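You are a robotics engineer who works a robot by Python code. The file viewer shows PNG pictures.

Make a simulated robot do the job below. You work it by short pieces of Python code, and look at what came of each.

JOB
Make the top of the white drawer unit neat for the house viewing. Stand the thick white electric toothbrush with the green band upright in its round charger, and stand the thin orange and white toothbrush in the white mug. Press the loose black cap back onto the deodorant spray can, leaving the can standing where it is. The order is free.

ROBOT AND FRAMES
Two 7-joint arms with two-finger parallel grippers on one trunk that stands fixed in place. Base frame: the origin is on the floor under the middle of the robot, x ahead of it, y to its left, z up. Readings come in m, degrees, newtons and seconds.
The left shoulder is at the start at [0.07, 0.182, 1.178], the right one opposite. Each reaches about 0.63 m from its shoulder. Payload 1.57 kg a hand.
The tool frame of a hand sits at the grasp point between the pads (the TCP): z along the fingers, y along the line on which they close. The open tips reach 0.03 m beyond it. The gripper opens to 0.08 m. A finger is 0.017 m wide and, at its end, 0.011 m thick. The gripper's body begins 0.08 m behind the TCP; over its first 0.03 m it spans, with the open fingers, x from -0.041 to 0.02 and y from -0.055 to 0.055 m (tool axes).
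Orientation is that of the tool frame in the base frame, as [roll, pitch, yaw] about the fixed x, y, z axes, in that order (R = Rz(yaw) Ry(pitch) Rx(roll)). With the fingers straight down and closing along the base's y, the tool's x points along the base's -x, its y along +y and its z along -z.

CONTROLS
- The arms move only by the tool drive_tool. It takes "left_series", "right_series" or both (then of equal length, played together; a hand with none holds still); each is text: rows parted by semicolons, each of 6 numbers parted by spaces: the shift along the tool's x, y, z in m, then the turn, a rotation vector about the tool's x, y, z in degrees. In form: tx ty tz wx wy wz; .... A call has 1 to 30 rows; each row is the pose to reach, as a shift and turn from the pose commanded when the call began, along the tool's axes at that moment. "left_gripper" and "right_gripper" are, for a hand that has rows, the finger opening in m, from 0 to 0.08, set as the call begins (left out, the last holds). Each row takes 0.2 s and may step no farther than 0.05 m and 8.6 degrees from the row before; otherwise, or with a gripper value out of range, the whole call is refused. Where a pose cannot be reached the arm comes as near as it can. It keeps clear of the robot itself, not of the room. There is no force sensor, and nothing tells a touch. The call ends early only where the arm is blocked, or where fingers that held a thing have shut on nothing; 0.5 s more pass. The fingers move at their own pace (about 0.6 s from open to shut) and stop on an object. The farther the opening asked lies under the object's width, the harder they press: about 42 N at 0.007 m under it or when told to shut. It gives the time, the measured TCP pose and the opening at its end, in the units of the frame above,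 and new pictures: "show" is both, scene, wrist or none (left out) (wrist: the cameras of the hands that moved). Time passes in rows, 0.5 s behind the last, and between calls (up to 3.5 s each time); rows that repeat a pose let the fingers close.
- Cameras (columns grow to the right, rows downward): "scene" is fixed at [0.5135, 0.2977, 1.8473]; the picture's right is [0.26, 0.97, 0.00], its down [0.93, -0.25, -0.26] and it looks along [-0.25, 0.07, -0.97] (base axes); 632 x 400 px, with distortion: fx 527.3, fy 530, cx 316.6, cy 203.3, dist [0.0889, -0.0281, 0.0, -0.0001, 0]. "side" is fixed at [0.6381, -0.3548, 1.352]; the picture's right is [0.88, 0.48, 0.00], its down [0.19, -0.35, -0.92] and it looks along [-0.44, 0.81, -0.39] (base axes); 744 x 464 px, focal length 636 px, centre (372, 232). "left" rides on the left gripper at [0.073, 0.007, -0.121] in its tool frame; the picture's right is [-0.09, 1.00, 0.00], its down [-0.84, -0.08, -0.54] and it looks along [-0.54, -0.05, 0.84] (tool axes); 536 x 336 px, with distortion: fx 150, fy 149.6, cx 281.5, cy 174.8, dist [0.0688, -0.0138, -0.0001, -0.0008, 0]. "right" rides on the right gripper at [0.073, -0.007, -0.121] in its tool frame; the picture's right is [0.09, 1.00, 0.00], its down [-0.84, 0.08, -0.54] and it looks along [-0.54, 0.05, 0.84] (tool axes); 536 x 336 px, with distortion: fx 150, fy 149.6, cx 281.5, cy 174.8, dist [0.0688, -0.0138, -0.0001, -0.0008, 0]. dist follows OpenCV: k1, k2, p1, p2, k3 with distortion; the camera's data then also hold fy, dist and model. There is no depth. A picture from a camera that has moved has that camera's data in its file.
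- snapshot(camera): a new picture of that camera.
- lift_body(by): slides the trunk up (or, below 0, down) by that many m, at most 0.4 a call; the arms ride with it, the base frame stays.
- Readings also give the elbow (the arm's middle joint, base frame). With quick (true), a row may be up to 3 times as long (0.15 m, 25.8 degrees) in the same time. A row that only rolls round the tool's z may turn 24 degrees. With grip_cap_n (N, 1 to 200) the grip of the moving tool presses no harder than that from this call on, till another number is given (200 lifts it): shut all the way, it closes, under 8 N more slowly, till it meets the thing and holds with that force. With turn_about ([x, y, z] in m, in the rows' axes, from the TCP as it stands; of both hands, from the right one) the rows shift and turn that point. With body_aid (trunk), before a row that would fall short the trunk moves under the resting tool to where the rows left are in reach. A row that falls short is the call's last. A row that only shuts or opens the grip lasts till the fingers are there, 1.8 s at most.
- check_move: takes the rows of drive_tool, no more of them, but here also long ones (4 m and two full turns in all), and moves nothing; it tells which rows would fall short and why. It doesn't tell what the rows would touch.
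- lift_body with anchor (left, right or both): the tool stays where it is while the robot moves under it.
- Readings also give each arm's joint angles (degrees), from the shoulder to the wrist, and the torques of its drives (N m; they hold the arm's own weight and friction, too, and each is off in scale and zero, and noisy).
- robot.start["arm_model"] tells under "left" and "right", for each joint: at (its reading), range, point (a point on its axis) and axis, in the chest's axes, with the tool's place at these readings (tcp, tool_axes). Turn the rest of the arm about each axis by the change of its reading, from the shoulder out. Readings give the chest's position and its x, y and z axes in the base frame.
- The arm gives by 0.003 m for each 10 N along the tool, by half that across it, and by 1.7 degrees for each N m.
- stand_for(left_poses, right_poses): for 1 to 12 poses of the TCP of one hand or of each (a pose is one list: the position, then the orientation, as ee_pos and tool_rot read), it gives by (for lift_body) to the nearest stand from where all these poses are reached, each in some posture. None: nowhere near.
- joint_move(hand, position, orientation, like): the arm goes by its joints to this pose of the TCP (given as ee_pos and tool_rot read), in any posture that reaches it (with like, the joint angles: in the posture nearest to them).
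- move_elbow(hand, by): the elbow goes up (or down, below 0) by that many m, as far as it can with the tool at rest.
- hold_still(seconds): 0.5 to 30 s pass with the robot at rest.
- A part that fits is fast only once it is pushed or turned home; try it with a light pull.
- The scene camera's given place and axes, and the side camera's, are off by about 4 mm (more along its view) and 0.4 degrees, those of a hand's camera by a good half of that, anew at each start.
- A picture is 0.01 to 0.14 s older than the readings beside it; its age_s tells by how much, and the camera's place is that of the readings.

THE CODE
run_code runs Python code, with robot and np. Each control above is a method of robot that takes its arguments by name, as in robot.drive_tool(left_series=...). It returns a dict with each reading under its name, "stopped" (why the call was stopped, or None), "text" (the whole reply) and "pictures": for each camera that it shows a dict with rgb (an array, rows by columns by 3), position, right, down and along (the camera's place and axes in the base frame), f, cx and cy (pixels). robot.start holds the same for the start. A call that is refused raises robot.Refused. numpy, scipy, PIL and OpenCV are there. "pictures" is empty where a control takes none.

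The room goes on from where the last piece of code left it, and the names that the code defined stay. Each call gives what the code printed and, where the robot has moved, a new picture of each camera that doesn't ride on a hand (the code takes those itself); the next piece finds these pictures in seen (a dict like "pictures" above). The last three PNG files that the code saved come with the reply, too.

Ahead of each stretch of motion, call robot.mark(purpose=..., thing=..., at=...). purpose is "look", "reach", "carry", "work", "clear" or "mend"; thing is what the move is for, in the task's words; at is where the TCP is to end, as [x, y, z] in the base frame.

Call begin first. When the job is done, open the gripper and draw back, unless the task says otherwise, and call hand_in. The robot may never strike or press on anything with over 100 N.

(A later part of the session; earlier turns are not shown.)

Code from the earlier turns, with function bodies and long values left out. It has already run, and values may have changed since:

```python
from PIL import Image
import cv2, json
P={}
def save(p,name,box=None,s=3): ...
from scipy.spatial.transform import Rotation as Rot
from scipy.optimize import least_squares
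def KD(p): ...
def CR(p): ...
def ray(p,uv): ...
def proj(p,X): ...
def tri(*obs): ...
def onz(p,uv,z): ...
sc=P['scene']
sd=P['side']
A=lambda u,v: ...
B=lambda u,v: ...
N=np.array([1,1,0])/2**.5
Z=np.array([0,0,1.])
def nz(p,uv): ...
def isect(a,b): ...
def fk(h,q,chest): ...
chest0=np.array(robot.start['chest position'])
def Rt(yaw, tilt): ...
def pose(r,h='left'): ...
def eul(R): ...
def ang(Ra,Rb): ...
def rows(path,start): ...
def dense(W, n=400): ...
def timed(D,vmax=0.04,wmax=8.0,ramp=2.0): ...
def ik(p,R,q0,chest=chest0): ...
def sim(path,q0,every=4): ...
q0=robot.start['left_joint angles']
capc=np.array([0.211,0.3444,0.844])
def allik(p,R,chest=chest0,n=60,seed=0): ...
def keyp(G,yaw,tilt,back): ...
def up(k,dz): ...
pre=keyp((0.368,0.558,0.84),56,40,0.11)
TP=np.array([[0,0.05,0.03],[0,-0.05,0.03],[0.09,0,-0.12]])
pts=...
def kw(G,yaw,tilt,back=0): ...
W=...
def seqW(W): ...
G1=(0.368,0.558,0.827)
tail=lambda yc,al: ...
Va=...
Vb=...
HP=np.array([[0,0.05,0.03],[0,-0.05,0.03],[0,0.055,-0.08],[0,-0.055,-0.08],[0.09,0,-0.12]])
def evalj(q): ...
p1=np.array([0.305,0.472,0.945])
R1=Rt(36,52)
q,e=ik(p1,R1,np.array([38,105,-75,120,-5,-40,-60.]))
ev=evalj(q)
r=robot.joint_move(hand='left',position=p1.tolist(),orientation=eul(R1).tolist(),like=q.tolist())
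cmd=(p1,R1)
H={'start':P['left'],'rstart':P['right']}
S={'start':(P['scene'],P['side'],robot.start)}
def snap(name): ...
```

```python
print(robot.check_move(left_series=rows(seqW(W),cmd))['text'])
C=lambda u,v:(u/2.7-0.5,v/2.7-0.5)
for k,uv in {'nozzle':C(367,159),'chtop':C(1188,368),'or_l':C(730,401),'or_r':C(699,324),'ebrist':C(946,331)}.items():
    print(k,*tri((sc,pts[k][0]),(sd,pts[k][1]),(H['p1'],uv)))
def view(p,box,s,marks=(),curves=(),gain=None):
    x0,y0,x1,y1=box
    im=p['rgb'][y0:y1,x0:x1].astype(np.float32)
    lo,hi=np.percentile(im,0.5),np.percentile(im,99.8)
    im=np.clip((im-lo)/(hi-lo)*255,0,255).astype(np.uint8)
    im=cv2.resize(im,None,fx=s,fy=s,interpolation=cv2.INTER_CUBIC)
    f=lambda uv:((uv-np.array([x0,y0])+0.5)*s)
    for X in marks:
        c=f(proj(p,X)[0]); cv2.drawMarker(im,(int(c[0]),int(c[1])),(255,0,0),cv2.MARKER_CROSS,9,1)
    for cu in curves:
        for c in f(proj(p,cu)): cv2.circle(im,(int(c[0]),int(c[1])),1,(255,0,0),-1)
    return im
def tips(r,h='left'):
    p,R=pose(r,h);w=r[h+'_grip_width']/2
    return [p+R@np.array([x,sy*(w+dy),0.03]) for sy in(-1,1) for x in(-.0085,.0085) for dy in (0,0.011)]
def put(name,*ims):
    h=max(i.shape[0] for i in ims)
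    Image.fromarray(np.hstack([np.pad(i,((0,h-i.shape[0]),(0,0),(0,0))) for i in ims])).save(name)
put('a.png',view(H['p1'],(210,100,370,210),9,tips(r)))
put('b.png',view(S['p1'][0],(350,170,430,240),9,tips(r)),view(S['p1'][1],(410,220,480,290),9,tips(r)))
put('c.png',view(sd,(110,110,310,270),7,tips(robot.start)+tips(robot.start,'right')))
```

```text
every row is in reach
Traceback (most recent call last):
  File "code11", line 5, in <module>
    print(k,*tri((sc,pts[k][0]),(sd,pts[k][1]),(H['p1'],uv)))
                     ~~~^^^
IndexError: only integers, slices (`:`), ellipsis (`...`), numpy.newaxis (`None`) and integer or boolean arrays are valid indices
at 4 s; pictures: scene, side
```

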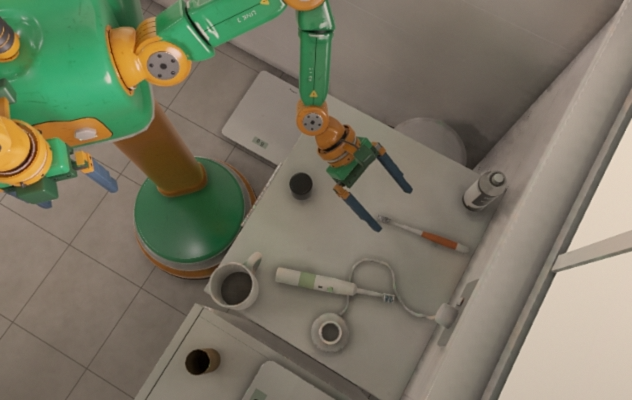

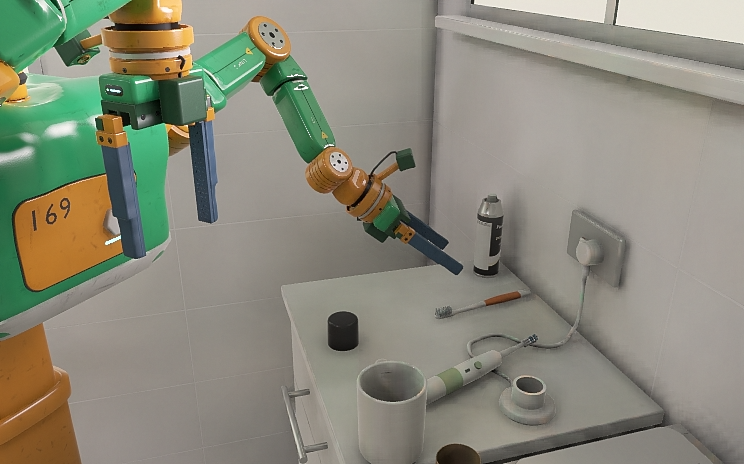

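```python
print(len(W))
PT={'corner':(A(589,55),B(39,405)),
'captop':(A(484,414),B(255,521)),
'nozzle':(A(1275,390),B(778,89)),
'mugtop':(A(205,819),B(427,741)),
'chtop':(A(602,1010),B(906,752)),
'button':(A(600,838),B(729,683)),
'led':(A(561,828),B(691,701)),
'ebrist':(A(835,875),B(920,586)),
'or_l':(A(969,617),B(752,463)),
'or_r':(A(1108,664),B(875,432))}
for k,uv in {'nozzle':C(367,159),'chtop':C(1188,368),'or_l':C(730,401),'or_r':C(699,324),'ebrist':C(946,331)}.items():
    print(k,*tri((sc,PT[k][0]),(sd,PT[k][1]),(H['p1'],uv)))
def view(p,box,s,marks=(),curves=(),gain=None):
    x0,y0,x1,y1=box
    im=p['rgb'][y0:y1,x0:x1].astype(np.float32)
    lo,hi=np.percentile(im,0.5),np.percentile(im,99.8)
    im=np.clip((im-lo)/(hi-lo)*255,0,255).astype(np.uint8)
    im=cv2.resize(im,None,fx=s,fy=s,interpolation=cv2.INTER_CUBIC)
    f=lambda uv:((uv-np.array([x0,y0])+0.5)*s)
    for X in marks:
        c=f(proj(p,X)[0]); cv2.drawMarker(im,(int(c[0]),int(c[1])),(255,0,0),cv2.MARKER_CROSS,9,1)
    for cu in curves:
        for c in f(proj(p,cu)): cv2.circle(im,(int(c[0]),int(c[1])),1,(255,0,0),-1)
    return im
def tips(r,h='left'):
    p,R=pose(r,h);w=r[h+'_grip_width']/2
    return [p+R@np.array([x,sy*(w+dy),0.03]) for sy in(-1,1) for x in(-.0085,.0085) for dy in (0,0.011)]
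def put(name,*ims):
    h=max(i.shape[0] for i in ims)
    Image.fromarray(np.hstack([np.pad(i,((0,h-i.shape[0]),(0,0),(0,0))) for i in ims])).save(name)
put('a.png',view(H['p1'],(210,100,370,210),9,tips(r)))
put('b.png',view(S['p1'][0],(350,170,430,240),9,tips(r)),view(S['p1'][1],(410,220,480,290),9,tips(r)))
put('c.png',view(sd,(110,110,310,270),7,tips(robot.start)+tips(robot.start,'right')))
```

```text
17
nozzle [0.3233 0.6714 0.9688] [np.float64(0.0018), np.float64(0.0035), np.float64(0.004)]
chtop [0.4964 0.3249 0.8563] [np.float64(0.0029), np.float64(0.0011), np.float64(0.0021)]
or_l [0.3628 0.5481 0.8282] [np.float64(0.0034), np.float64(0.002), np.float64(0.0028)]
or_r [0.4041 0.6054 0.828 ] [np.float64(0.003), np.float64(0.0012), np.float64(0.0038)]
ebrist [0.4671 0.446  0.8492] [np.float64(0.002), np.float64(0.001), np.float64(0.0028)]
at 4 s; pictures: a.png, b.png, c.png
```

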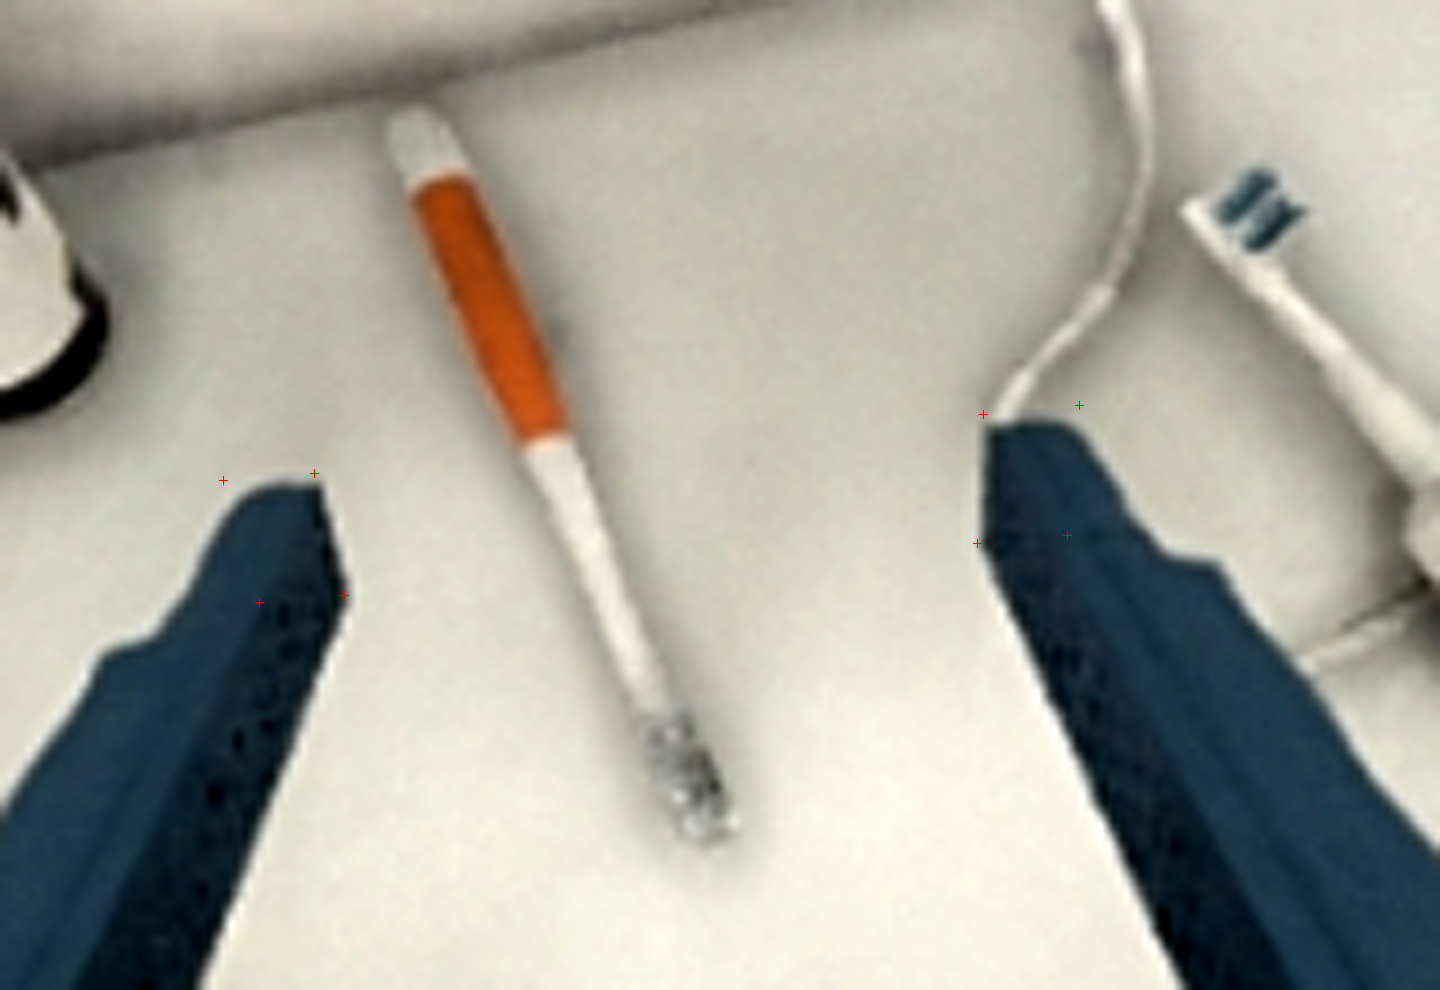

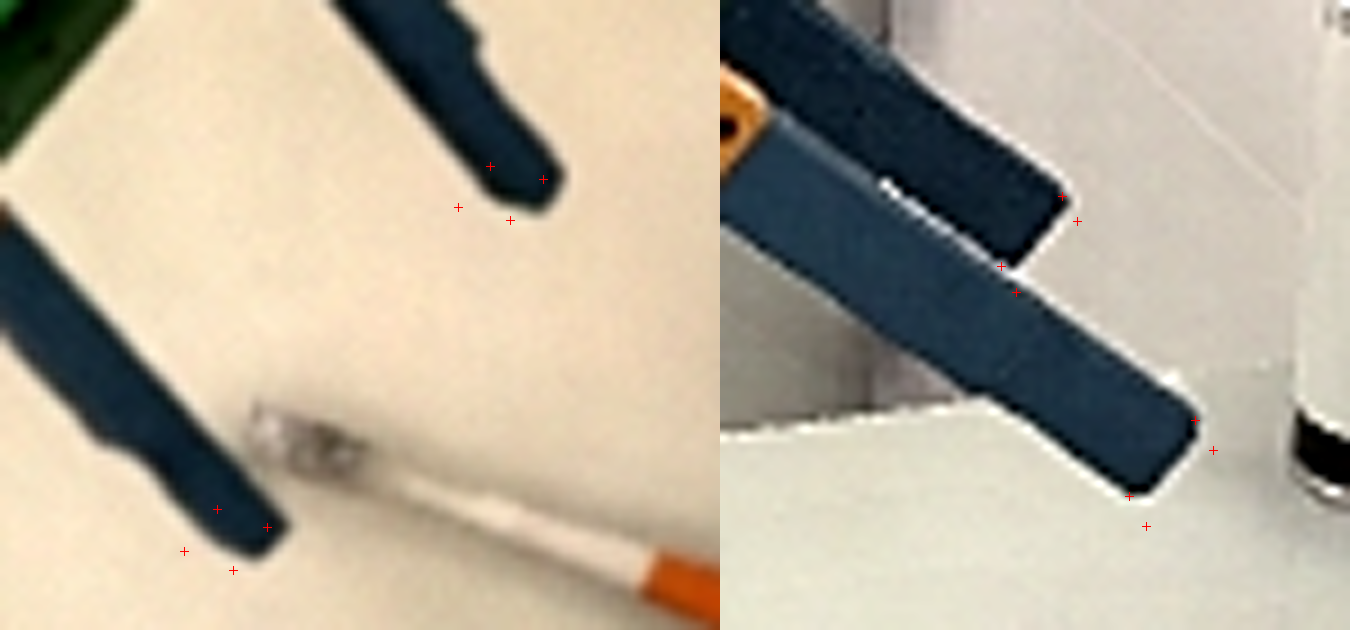

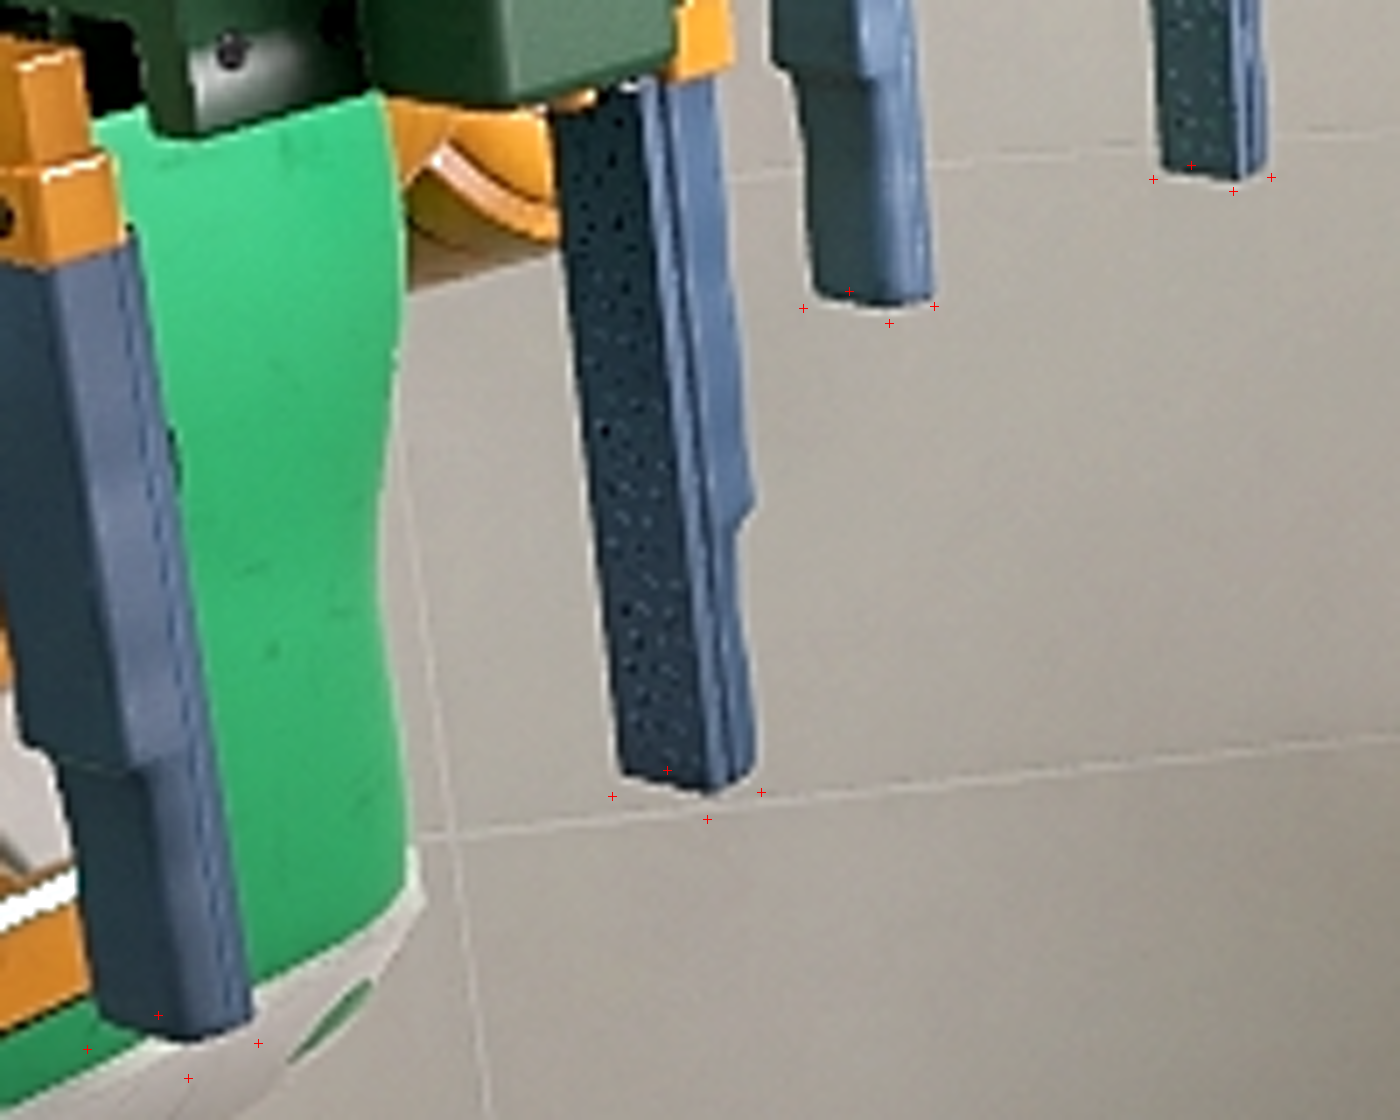

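```python
def U(box,s): return lambda u,v:(box[0]+u/s-0.5,box[1]+v/s-0.5)
COR={k:np.zeros(6) for k in ['scene','side','left','right']}
def fix(p,c):
    if isinstance(c,str): c=COR[c]
    M=Rot.from_matrix(CR(p)).as_matrix(); q=dict(p)
    q['position']=np.array(p['position'])+M.T@c[:3]
    M=Rot.from_rotvec(c[3:]).as_matrix()@M
    q['right'],q['down'],q['along']=M
    return q
OBS=[];KN=[]
for k,(a,b) in PT.items():
    w={'ebrist':1.5,'or_l':1,'or_r':1,'corner':0.8}.get(k,0.4)
    OBS+=[(k,'scene',sc,a,w),(k,'side',sd,b,w)]
for k,uv,w in [('nozzle',C(367,159),.6),('chtop',C(1188,368),.6),('or_l',C(730,401),.8),('or_r',C(699,324),.8),('ebrist',C(946,331),1.2),('c3',C(1101,197),.8),('sock',C(790,102),.8),('button',C(1089,463),1)]: OBS.append((k,'left',H['p1'],uv,w))
OBS+=[('c3','side',sd,B(1377,843),1),('sock','side',sd,B(1039,289),1)]
L0=U((240,0),4)
for k,uv,w in [('nozzle',L0(967,632),.7),('chtop',L0(312,772),.6),('mugtop',L0(144,716),.6),('captop',L0(355,463),.6),('or_l',L0(582,613),.8),('or_r',L0(638,648),.8),('corner',L0(565,58),1.5)]: OBS.append((k,'left',H['start'],uv,w))
def tp(r,v,h='left'):
    p,R=pose(r,h);return p+R@np.array(v)
r1=r
u=U((350,170),9);KN+=[(tp(r1,(0,-.045,.03)),'scene',sc,u(524,182),.6),(tp(r1,(0,.045,.03)),'scene',sc,u(249,528),.6)]
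u=U((410,220),9);KN+=[(tp(r1,(.0085,-.04,.03)),'side',sd,u(1071-720,200),.7),(tp(r1,(-.0085,-.04,.03)),'side',sd,u(1013-720,269),.7)]
u=U((110,110),7);s0=robot.start
KN+=[(tp(s0,(.0085,.04,.03)),'side',sd,u(1161,170),1),(tp(s0,(-.0085,.04,.03)),'side',sd,u(1240,182),1),(tp(s0,(.0085,.04,.03),'right'),'side',sd,u(619,772),2),(tp(s0,(-.0085,.04,.03),'right'),'side',sd,u(712,795),2)]
u=U((210,100),9)
KN+=[(tp(r1,v),'left',H['p1'],u(*x),.5) for v,x in [((.0085,-.04,.03),(321,484)),((-.0085,-.04,.03),(349,602)),((.0085,.04,.03),(987,425)),((-.0085,.04,.03),(982,547))]]
def BA(verbose=True):
    names=sorted({o[0] for o in OBS}); cams=['scene','side','left']
    X0=[tri(*[(o[2],o[3]) for o in OBS if o[0]==n])[0] for n in names]
    sig={'scene':np.r_[.003,.003,.005,[np.radians(.3)]*3],'side':np.r_[.003,.003,.005,[np.radians(.3)]*3],'left':np.r_[.0015,.0015,.002,[np.radians(.25)]*3]}
    def f(x):
        c={k:x[6*i:6*i+6]*sig[k] for i,k in enumerate(cams)}; X=dict(zip(names,x[18:].reshape(-1,3)/1000))
        res=[x[:18]]
        for n,k,p,uv,w in OBS: res.append((proj(fix(p,c[k]),X[n])[0]-uv)/w)
        for Y,k,p,uv,w in KN: res.append((proj(fix(p,c[k]),Y)[0]-uv)/w)
        return np.concatenate(res)
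    s=least_squares(f,np.r_[np.zeros(18),np.ravel(X0)*1000],loss='soft_l1',f_scale=1.5)
    for i,k in enumerate(cams): COR[k]=s.x[6*i:6*i+6]*sig[k]; print(k,(COR[k][:3]*1000).round(1),np.degrees(COR[k][3:]).round(2))
    X=dict(zip(names,s.x[18:].reshape(-1,3)/1000)); sdv=np.sqrt(np.diag(np.linalg.inv(s.jac.T@s.jac)))[18:].reshape(-1,3)
    for n,e in zip(names,sdv): print(n,X[n],e.round(1))
    R=s.fun[18:].reshape(-1,2); print('rms',np.sqrt((R**2).mean()),[(o[0] if isinstance(o[0],str) else 'kn',o[1],x.round(1).tolist()) for o,x in zip(OBS+KN,R) if np.abs(x).max()>1.6])
    return X
X=BA()
def circ(c,rad,n=60,ax=Z):
    ax=np.array(ax,float);ax/=np.linalg.norm(ax);e1=np.cross(ax,[1,0,0.01]);e1/=np.linalg.norm(e1);e2=np.cross(ax,e1)
    t=np.linspace(0,2*np.pi,n,endpoint=False);return np.array(c)+rad*(np.outer(np.cos(t),e1)+np.outer(np.sin(t),e2))
at=lambda p,z:np.array([p[0],p[1],z])
SD=fix(sd,'side');SC=fix(sc,'scene')
cv_=[circ(X['captop'],0.0225),circ(at(X['captop'],0.818),0.0225),circ(at(X['nozzle'],0.818),0.0225),circ(at(X['nozzle'],0.935),0.0225),circ(X['chtop'],0.0165),circ(X['chtop'],0.0205),circ(at(X['chtop'],0.818),0.036)]
put('a.png',view(SD,(315,300,370,360),10,curves=cv_),view(SD,(465,185,515,285),10,curves=cv_))
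put('b.png',view(SD,(490,365,565,435),10,curves=cv_),view(fix(H['p1'],'left'),(395,110,465,180),10,curves=cv_))
```

```text
scene [-0.8  1.1 -1.1] [ 0.02  0.25 -0.07]
side [-1.3  1.  -5. ] [ 0.18 -0.1  -0.07]
left [-0.3 -1.2 -1.3] [ 0.18  0.13 -0.13]
button [0.4236 0.3413 0.8461] [0.8 0.7 1.1]
c3 [0.655  0.3994 0.8164] [1.6 1.5 1.5]
captop [0.2118 0.3396 0.8588] [0.8 1.  1.2]
chtop [0.4981 0.3215 0.8532] [0.9 0.7 1. ]
corner [0.0212 0.4449 0.8167] [1.8 2.  2.6]
ebrist [0.469  0.4441 0.8455] [1.6 1.7 2.2]
led [0.4142 0.3249 0.8449] [0.8 1.  1.2]
mugtop [0.3765 0.1729 0.9123] [0.9 0.9 1.1]
nozzle [0.3244 0.6682 0.9681] [0.7 1.3 1. ]
or_l [0.3636 0.5471 0.8243] [1.1 1.5 2.2]
or_r [0.4052 0.6043 0.8244] [1.2 1.8 2.2]
sock [0.4804 0.5686 0.9327] [1.5 1.6 1.4]
rms 0.40816094498754657 []
at 4 s; pictures: a.png, b.png
```

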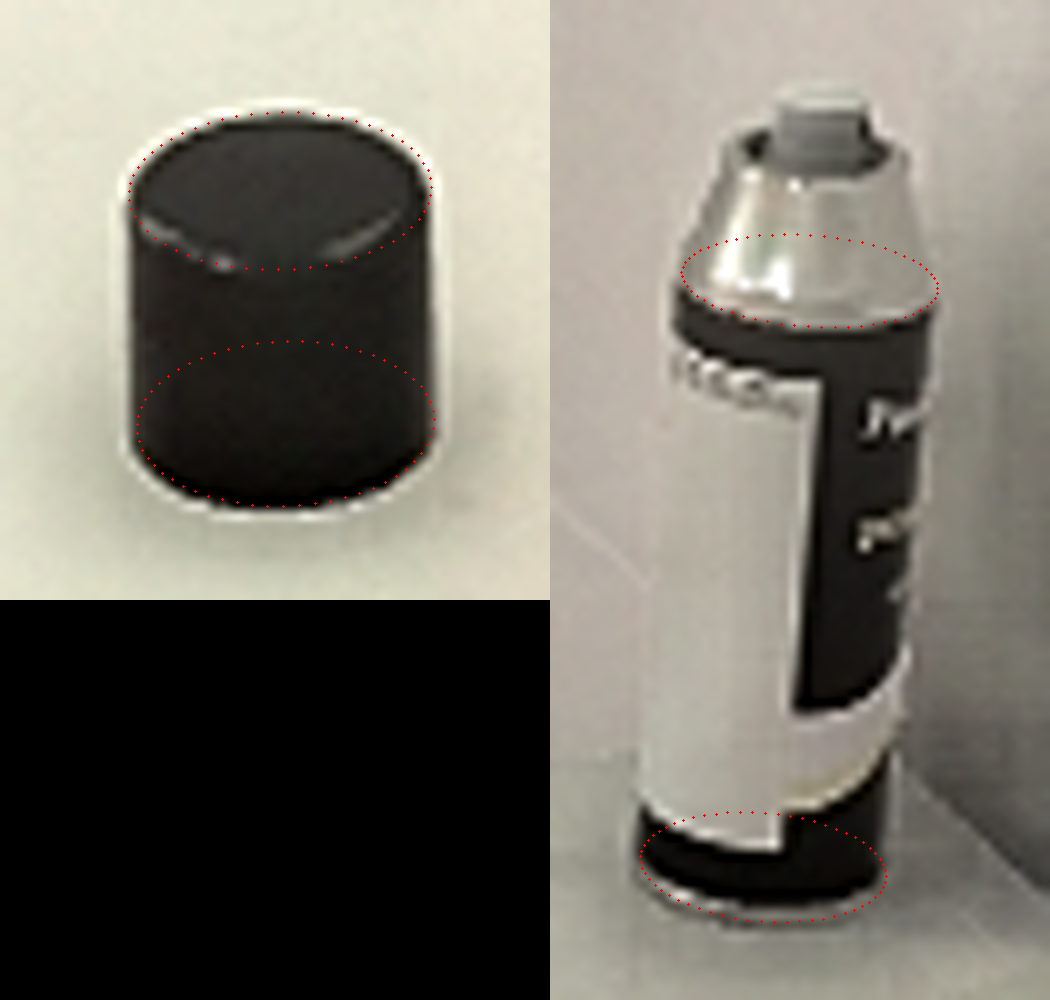

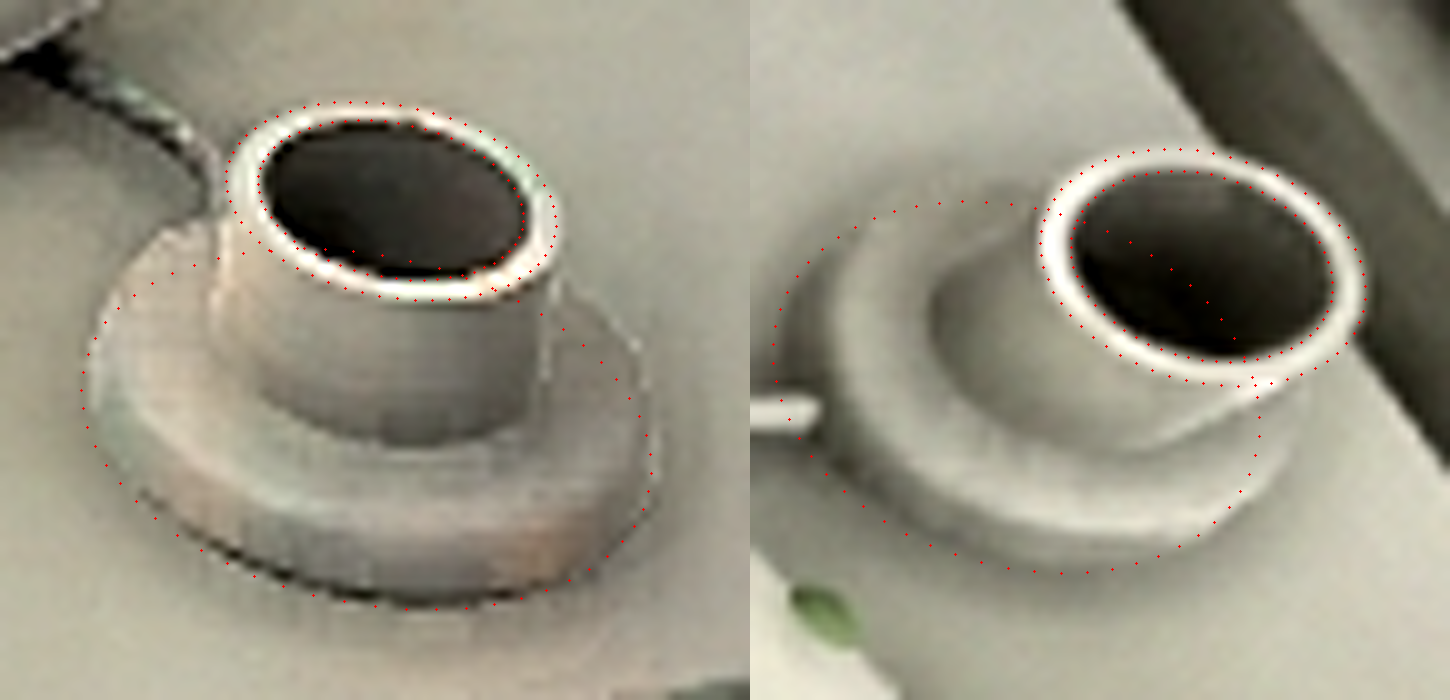

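```python
def drive(path,grip=None,**k):
    global cmd,r
    a=dict(left_series=rows(path,cmd),**k)
    if grip is not None: a['left_gripper']=grip
    r=robot.drive_tool(**a); cmd=path[-1]
    p,R=pose(r)
    print('t',r['time'],'stopped',r['stopped'],'n',len(path),'pos',p,'err mm',((p-cmd[0])*1000).round(1),'deg',Rot.from_matrix(R@cmd[1].T).as_rotvec(degrees=True).round(2),'grip',r['left_grip_width'])
    print('  q',r['left_joint angles'],'tau',r['left_joint torques'],'el',r['left_elbow'],'chest',r['chest position'])
    if r['stopped']: print(r['text'])
    return r
def go(Wp,grip=None,vmax=0.04,wmax=8.0,**k):
    global cw
    path=timed(dense([cw]+list(Wp)),vmax,wmax)
    c=robot.check_move(left_series=rows(path,cmd))['text']
    assert c.startswith('every row'),c
    drive(path,grip,**k); cw=tuple(Wp[-1])
cw=(*p1,36,52)
u=U((210,100),9);h1=fix(H['p1'],'left')
tl=onz(h1,u(409,105),0.824);hd=onz(h1,u(715,845),0.824);nk=onz(h1,u(645,700),0.824)
print(tl,hd,nk,onz(SC,A(1157,679),0.824),onz(SC,A(790,549),0.824),np.degrees(np.arctan2(*(tl-nk)[1::-1])))
G1=np.array([0.3640,0.5477,0.824])
Rg=Rt(54.5,38)
off1=np.array([-0.0055,0,0.0262])   # contact point in the tool frame
pg=G1-Rg@off1; print(pg,'lowest corner',(pg+Rg@np.array([-.0085,0,.03]))[2])
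robot.mark(purpose='reach',thing='thin orange and white toothbrush',at=pg.tolist())
go([(*(pg-Rg[:,2]*0.025+Z*0.005),54.5,38)],grip=0.036)
h=fix(snap('p2'),'left')
put('a.png',view(h,(0,0,536,336),2.7,list(X.values())+[tl]))
m=X['mugtop'];cv_=[circ(m,0.0355),circ(m,0.0395),circ(at(m,0.824),0.034),circ(at(m,0.818),0.0395)]
put('b.png',view(SC,(200,245,270,320),9,curves=cv_),view(SD,(350,350,435,464),8,curves=cv_))
```

```text
[0.4194 0.6231 0.824 ] [0.308  0.4704 0.824 ] [0.3255 0.4975 0.824 ] [0.4169 0.6244 0.824 ] [0.309  0.4712 0.824 ] 53.20269116282476
[0.3571 0.5381 0.848 ] lowest corner 0.8191585747103174
t 5.1 stopped None n 5 pos [0.3481 0.5262 0.8733] err mm [-0.1  0.6  0.6] deg [0.01 0.19 0.12] grip 0.0359
  q [27.3, 83.8, -58.5, 85.2, 40.5, -44.8, -95.3] tau [2.66, 7.7, 3.46, -0.08, -0.46, 0.09, 0.05] el [0.0991, 0.3965, 1.1433] chest [0.0029, 0.0034, 1.1772]
at 5 s; pictures: scene, side, a.png, b.png
```

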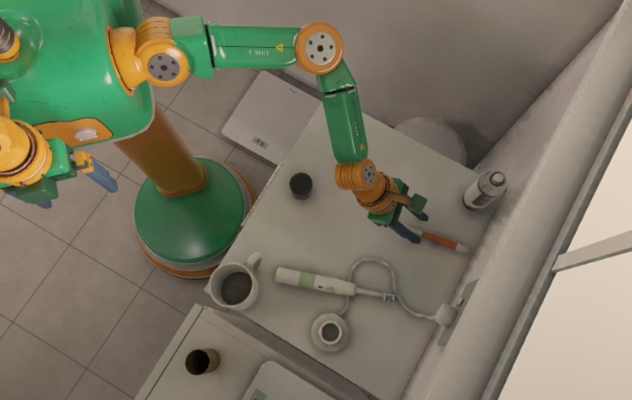

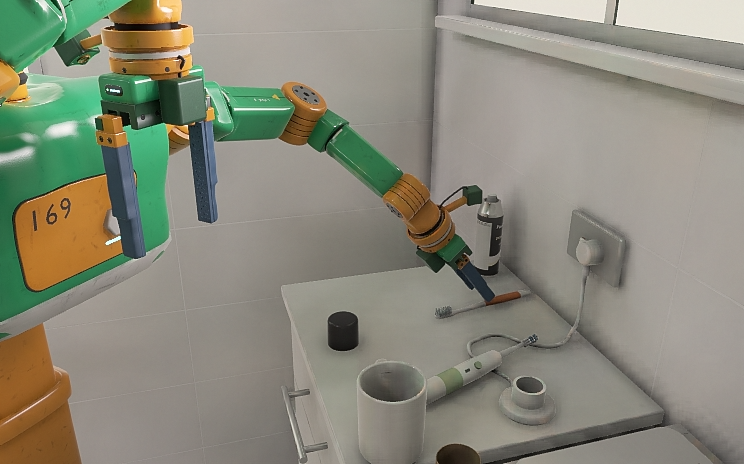

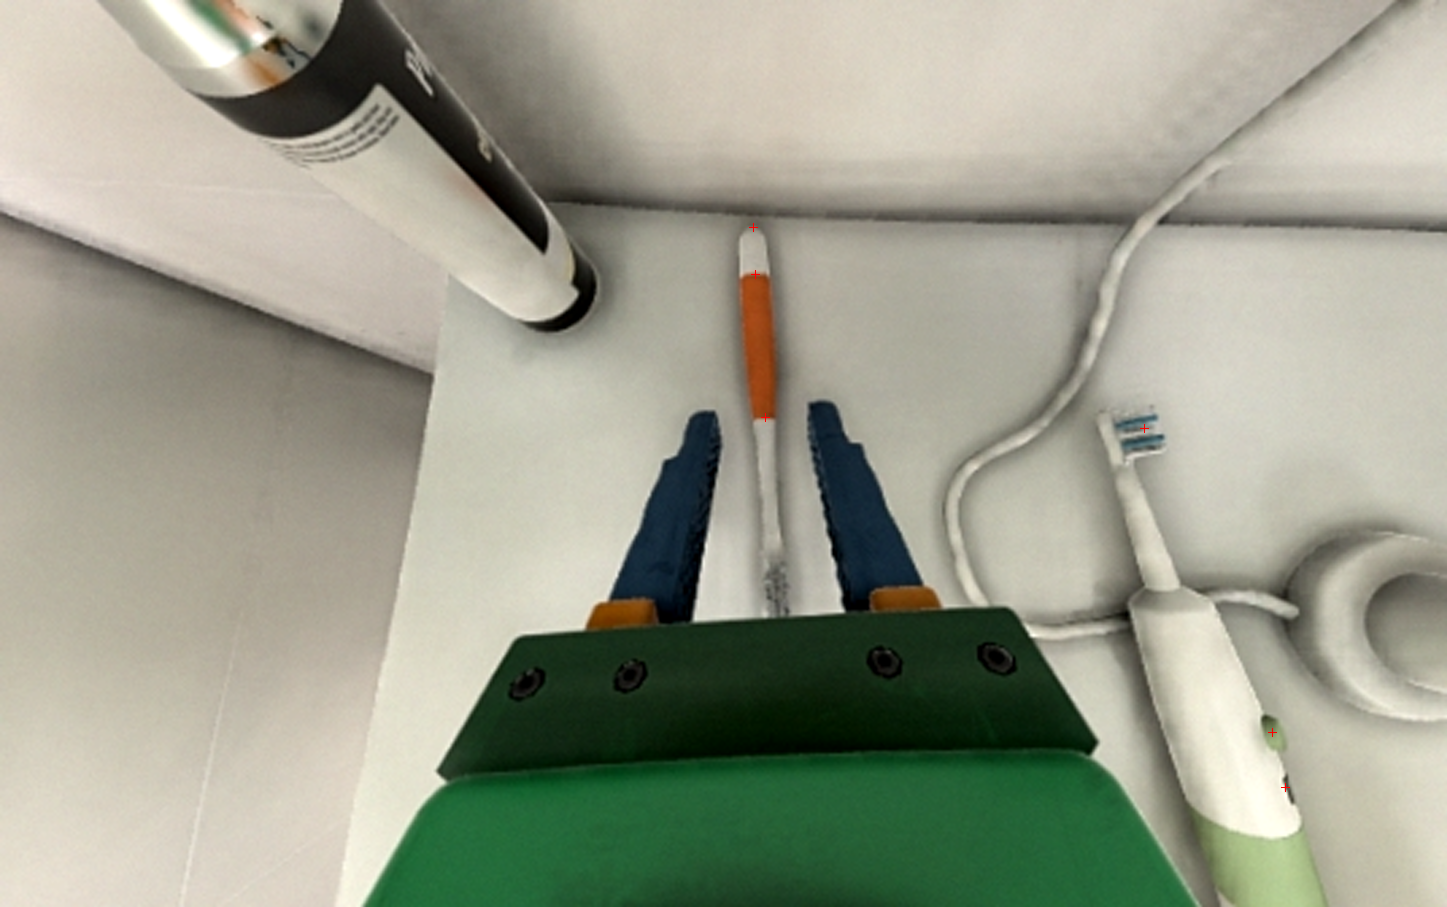

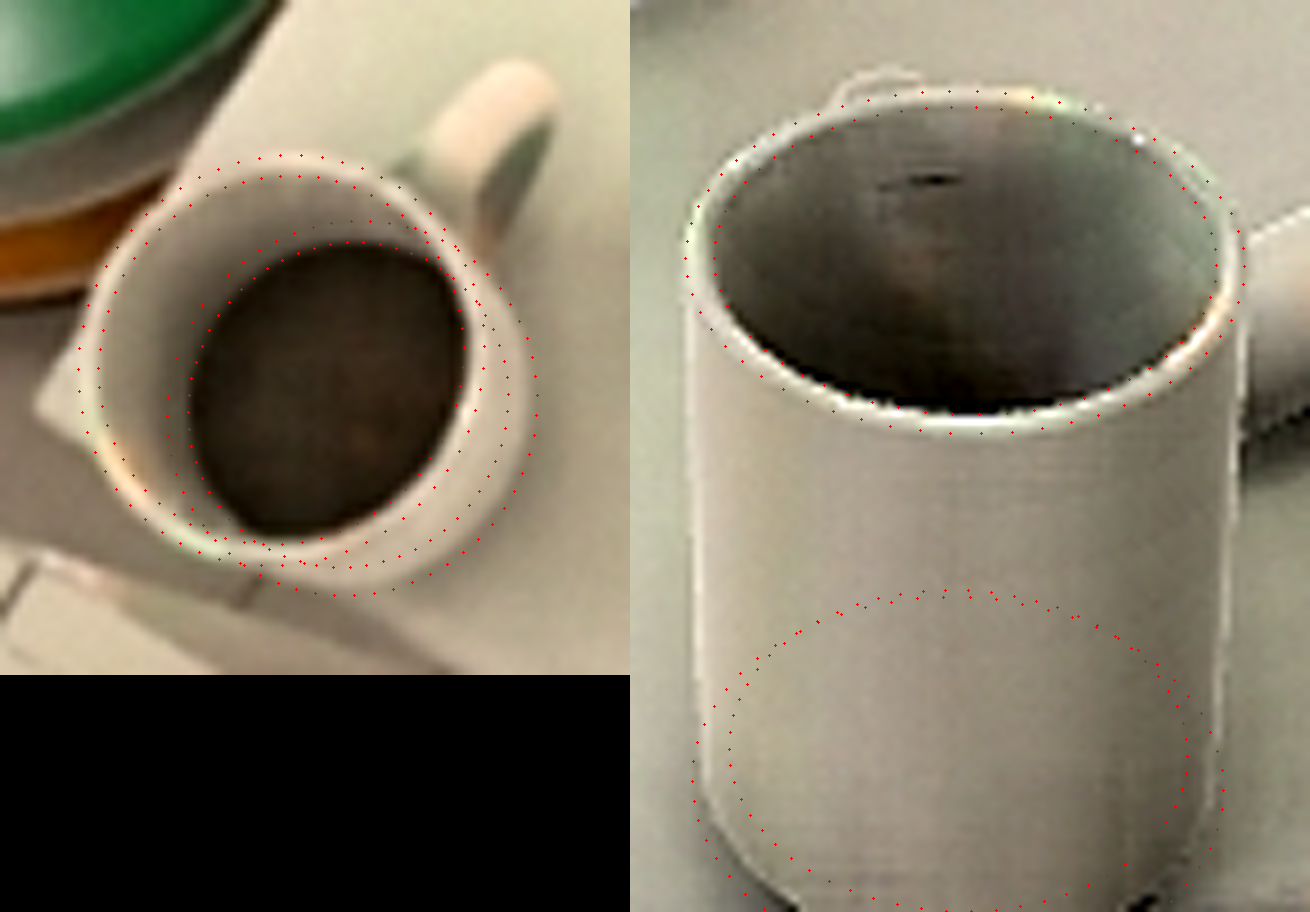

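```python
pg=pg+0.003*np.array([0.59,0.81,0])-Z*0.0003
robot.mark(purpose='reach',thing='thin orange and white toothbrush',at=pg.tolist())
go([(*pg,54,38)],vmax=0.015)
drive([cmd],grip=0.0,grip_cap_n=25)
h=fix(snap('g1'),'left')
put('a.png',view(h,(230,70,340,240),6),view(fix(S['g1'][1],'side'),(425,260,545,330),7))
```

```text
t 6.2 stopped None n 4 pos [0.3576 0.539  0.8484] err mm [-1.3 -1.5  0.7] deg [-0.12  0.18  0.06] grip 0.0359
  q [28.8, 75.9, -58.7, 71.3, 42.2, -39.5, -103.3] tau [3.03, 6.55, 2.93, -0.42, -0.32, 0.26, -0.03] el [0.1161, 0.3915, 1.1219] chest [0.0011, 0.0009, 1.1788]
t 7.9 stopped None n 1 pos [0.3588 0.5402 0.8482] err mm [-0.1 -0.3  0.5] deg [ 0.  0. -0.] grip 0.0111
  q [28.5, 76.3, -58.6, 71.9, 41.7, -39.5, -102.5] tau [2.02, 7.17, 2.24, -0.24, -0.12, -0.05, -0.01] el [0.1131, 0.391, 1.1215] chest [0.0016, 0.0027, 1.1784]
at 8 s; pictures: scene, side, a.png
```

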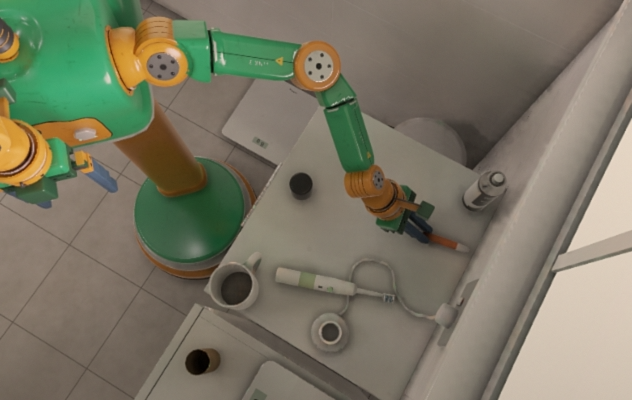

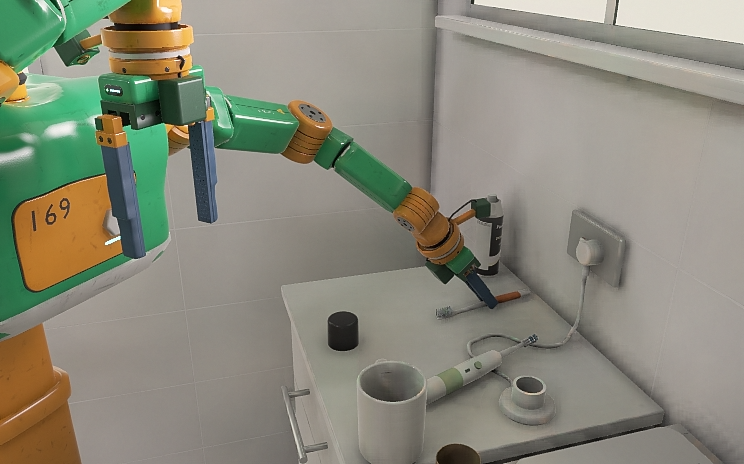

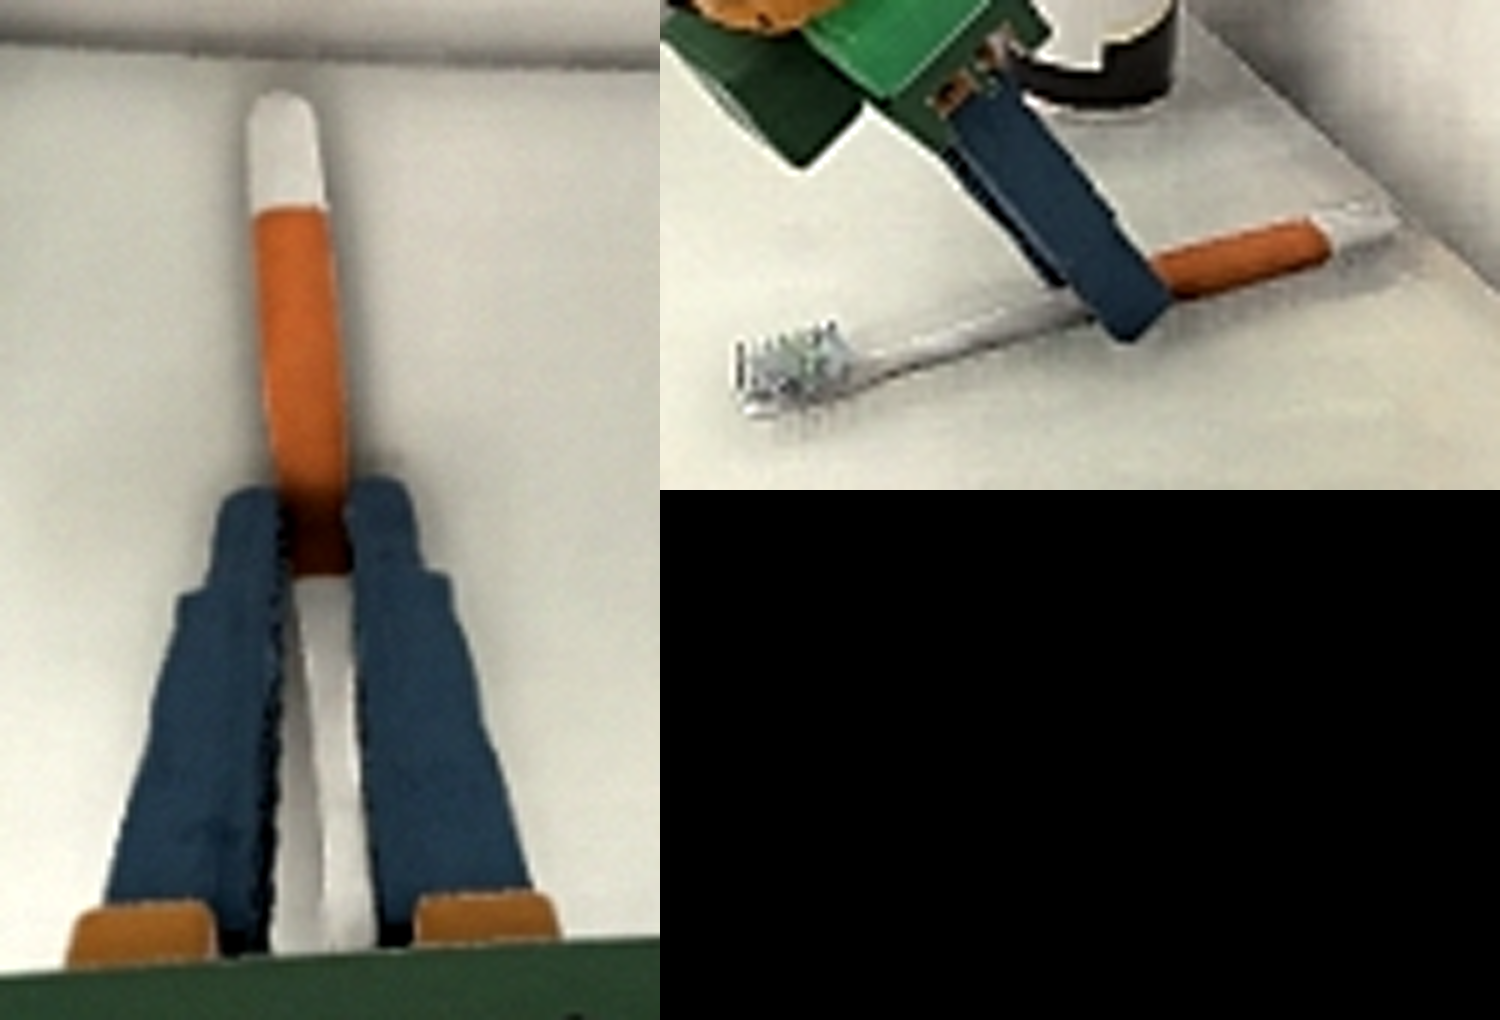

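```python
pG,RG=pose(r)
tail_t=RG.T@(tl-pG); head_t=RG.T@(hd-pG); print(tail_t,head_t)
def wfor(pt_tool,Xw,yaw,tilt): return (*(np.array(Xw)-Rt(yaw,tilt)@pt_tool),yaw,tilt)
mug=X['mugtop']; yw=100; hv=np.array([np.cos(np.radians(yw)),np.sin(np.radians(yw)),0])
hover=wfor(tail_t,at(mug,0.93)+0.003*hv,yw,-50)
Wp=[(pg[0]-0.004,pg[1]-0.012,0.885,54,37),(0.36,0.38,0.975,76,-10),wfor(tail_t,at(mug,0.937)+0.07*hv,96,-43),hover]
path=timed(dense([cw]+Wp))
for p,R in path: print(p.round(3),(p+R@tail_t).round(3),(p+R@head_t).round(3))
sim(path,r['left_joint angles'],2)
fin=wfor(tail_t,at(mug,0.827)+0.02*hv,yw,-32)
c=robot.check_move(left_series=rows(path+seqW([fin]),cmd))['text'];print(c)
if c.startswith('every'):
    robot.mark(purpose='carry',thing='thin orange and white toothbrush',at=list(map(float,fin[:3])))
    go(Wp)
    h=fix(snap('m1'),'left');p,R=pose(r)
    put('a.png',view(h,(0,0,536,336),2.7,[p+R@tail_t,p+R@head_t],[circ(mug,0.0355),circ(at(mug,0.824),0.034)]))
    put('b.png',view(fix(S['m1'][1],'side'),(300,170,520,464),4,[p+R@tail_t,p+R@head_t]+tips(r)))
```

```text
[0.066  0.0003 0.0823] [-0.0829 -0.0001 -0.0341]
[0.357 0.537 0.863] [0.418 0.62  0.838] [0.306 0.467 0.839]
[0.355 0.522 0.894] [0.415 0.605 0.866] [0.304 0.452 0.872]
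[0.356 0.497 0.918] [0.41  0.578 0.879] [0.307 0.422 0.906]
[0.356 0.475 0.931] [0.403 0.555 0.88 ] [0.311 0.398 0.931]
[0.357 0.456 0.94 ] [0.396 0.532 0.879] [0.317 0.376 0.951]
[0.358 0.436 0.949] [0.389 0.507 0.877] [0.323 0.356 0.97 ]
[0.359 0.417 0.957] [0.382 0.481 0.877] [0.33  0.338 0.989]
[0.359 0.396 0.967] [0.376 0.451 0.879] [0.337 0.32  1.008]
[0.36  0.373 0.979] [0.371 0.419 0.885] [0.344 0.301 1.03 ]
[0.361 0.35  0.995] [0.367 0.385 0.896] [0.35  0.283 1.054]
[0.361 0.327 1.012] [0.363 0.351 0.91 ] [0.356 0.267 1.079]
[0.362 0.302 1.028] [0.362 0.314 0.923] [0.361 0.25  1.101]
[0.362 0.273 1.039] [0.363 0.274 0.934] [0.365 0.23  1.118]
[0.364 0.237 1.042] [0.366 0.226 0.937] [0.369 0.203 1.124]
[0.37  0.207 1.036] [0.373 0.189 0.932] [0.375 0.179 1.121]
[0.372 0.196 1.033] [0.376 0.176 0.93 ] [0.377 0.169 1.119]
0 [0.357 0.537 0.863] [  29.   78.  -58.   75.   43.  -42. -103.] el [0.111 0.393 1.131] wr [0.281 0.433 1.029] err 0.0
2 [0.356 0.497 0.918] [  37.   85.  -53.   89.   57.  -62. -109.] el [0.104 0.399 1.157] wr [0.299 0.41  1.1  ] err 0.0
4 [0.357 0.456 0.94 ] [  48.   77.  -47.   83.   67.  -84. -114.] el [0.129 0.392 1.146] wr [0.332 0.405 1.143] err 0.0
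6 [0.359 0.417 0.957] [  57.   69.  -45.   72.   73.  -98. -113.] el [0.158 0.381 1.141] wr [0.357 0.411 1.167] err 0.0
8 [0.36  0.373 0.979] [  62.   63.  -42.   64.   81. -108. -106.] el [0.176 0.371 1.142] wr [0.37  0.416 1.185] err 0.0
10 [0.361 0.327 1.012] [  63.   62.  -37.   64.   92. -113.  -93.] el [0.18  0.37  1.144] wr [0.369 0.416 1.202] err 0.0
12 [0.362 0.273 1.039] [  55.   65.  -31.   75.  109. -106.  -75.] el [0.165 0.376 1.137] wr [0.355 0.404 1.204] err 0.0
14 [0.37  0.207 1.036] [ 42.  67. -27.  90. 117. -87. -64.] el [0.149 0.38  1.122] wr [0.345 0.363 1.175] err 0.0
15 [0.372 0.196 1.033] [ 41.  66. -27.  92. 117. -84. -63.] el [0.149 0.379 1.119] wr [0.344 0.355 1.168] err 0.0
every row is in reach
t 11.5 stopped None n 16 pos [0.3721 0.1976 1.0335] err mm [-0.   1.5  0. ] deg [-0.23  0.15 -0.23] grip 0.011
  q [44.4, 69.1, -32.9, 92.7, 120.5, -81.4, -63.9] tau [3.49, 4.38, 4.25, 0.86, 0.66, 0.49, -0.04] el [0.147, 0.3816, 1.1286] chest [0.0026, 0.0026, 1.1781]
at 12 s; pictures: scene, side, a.png, b.png
```

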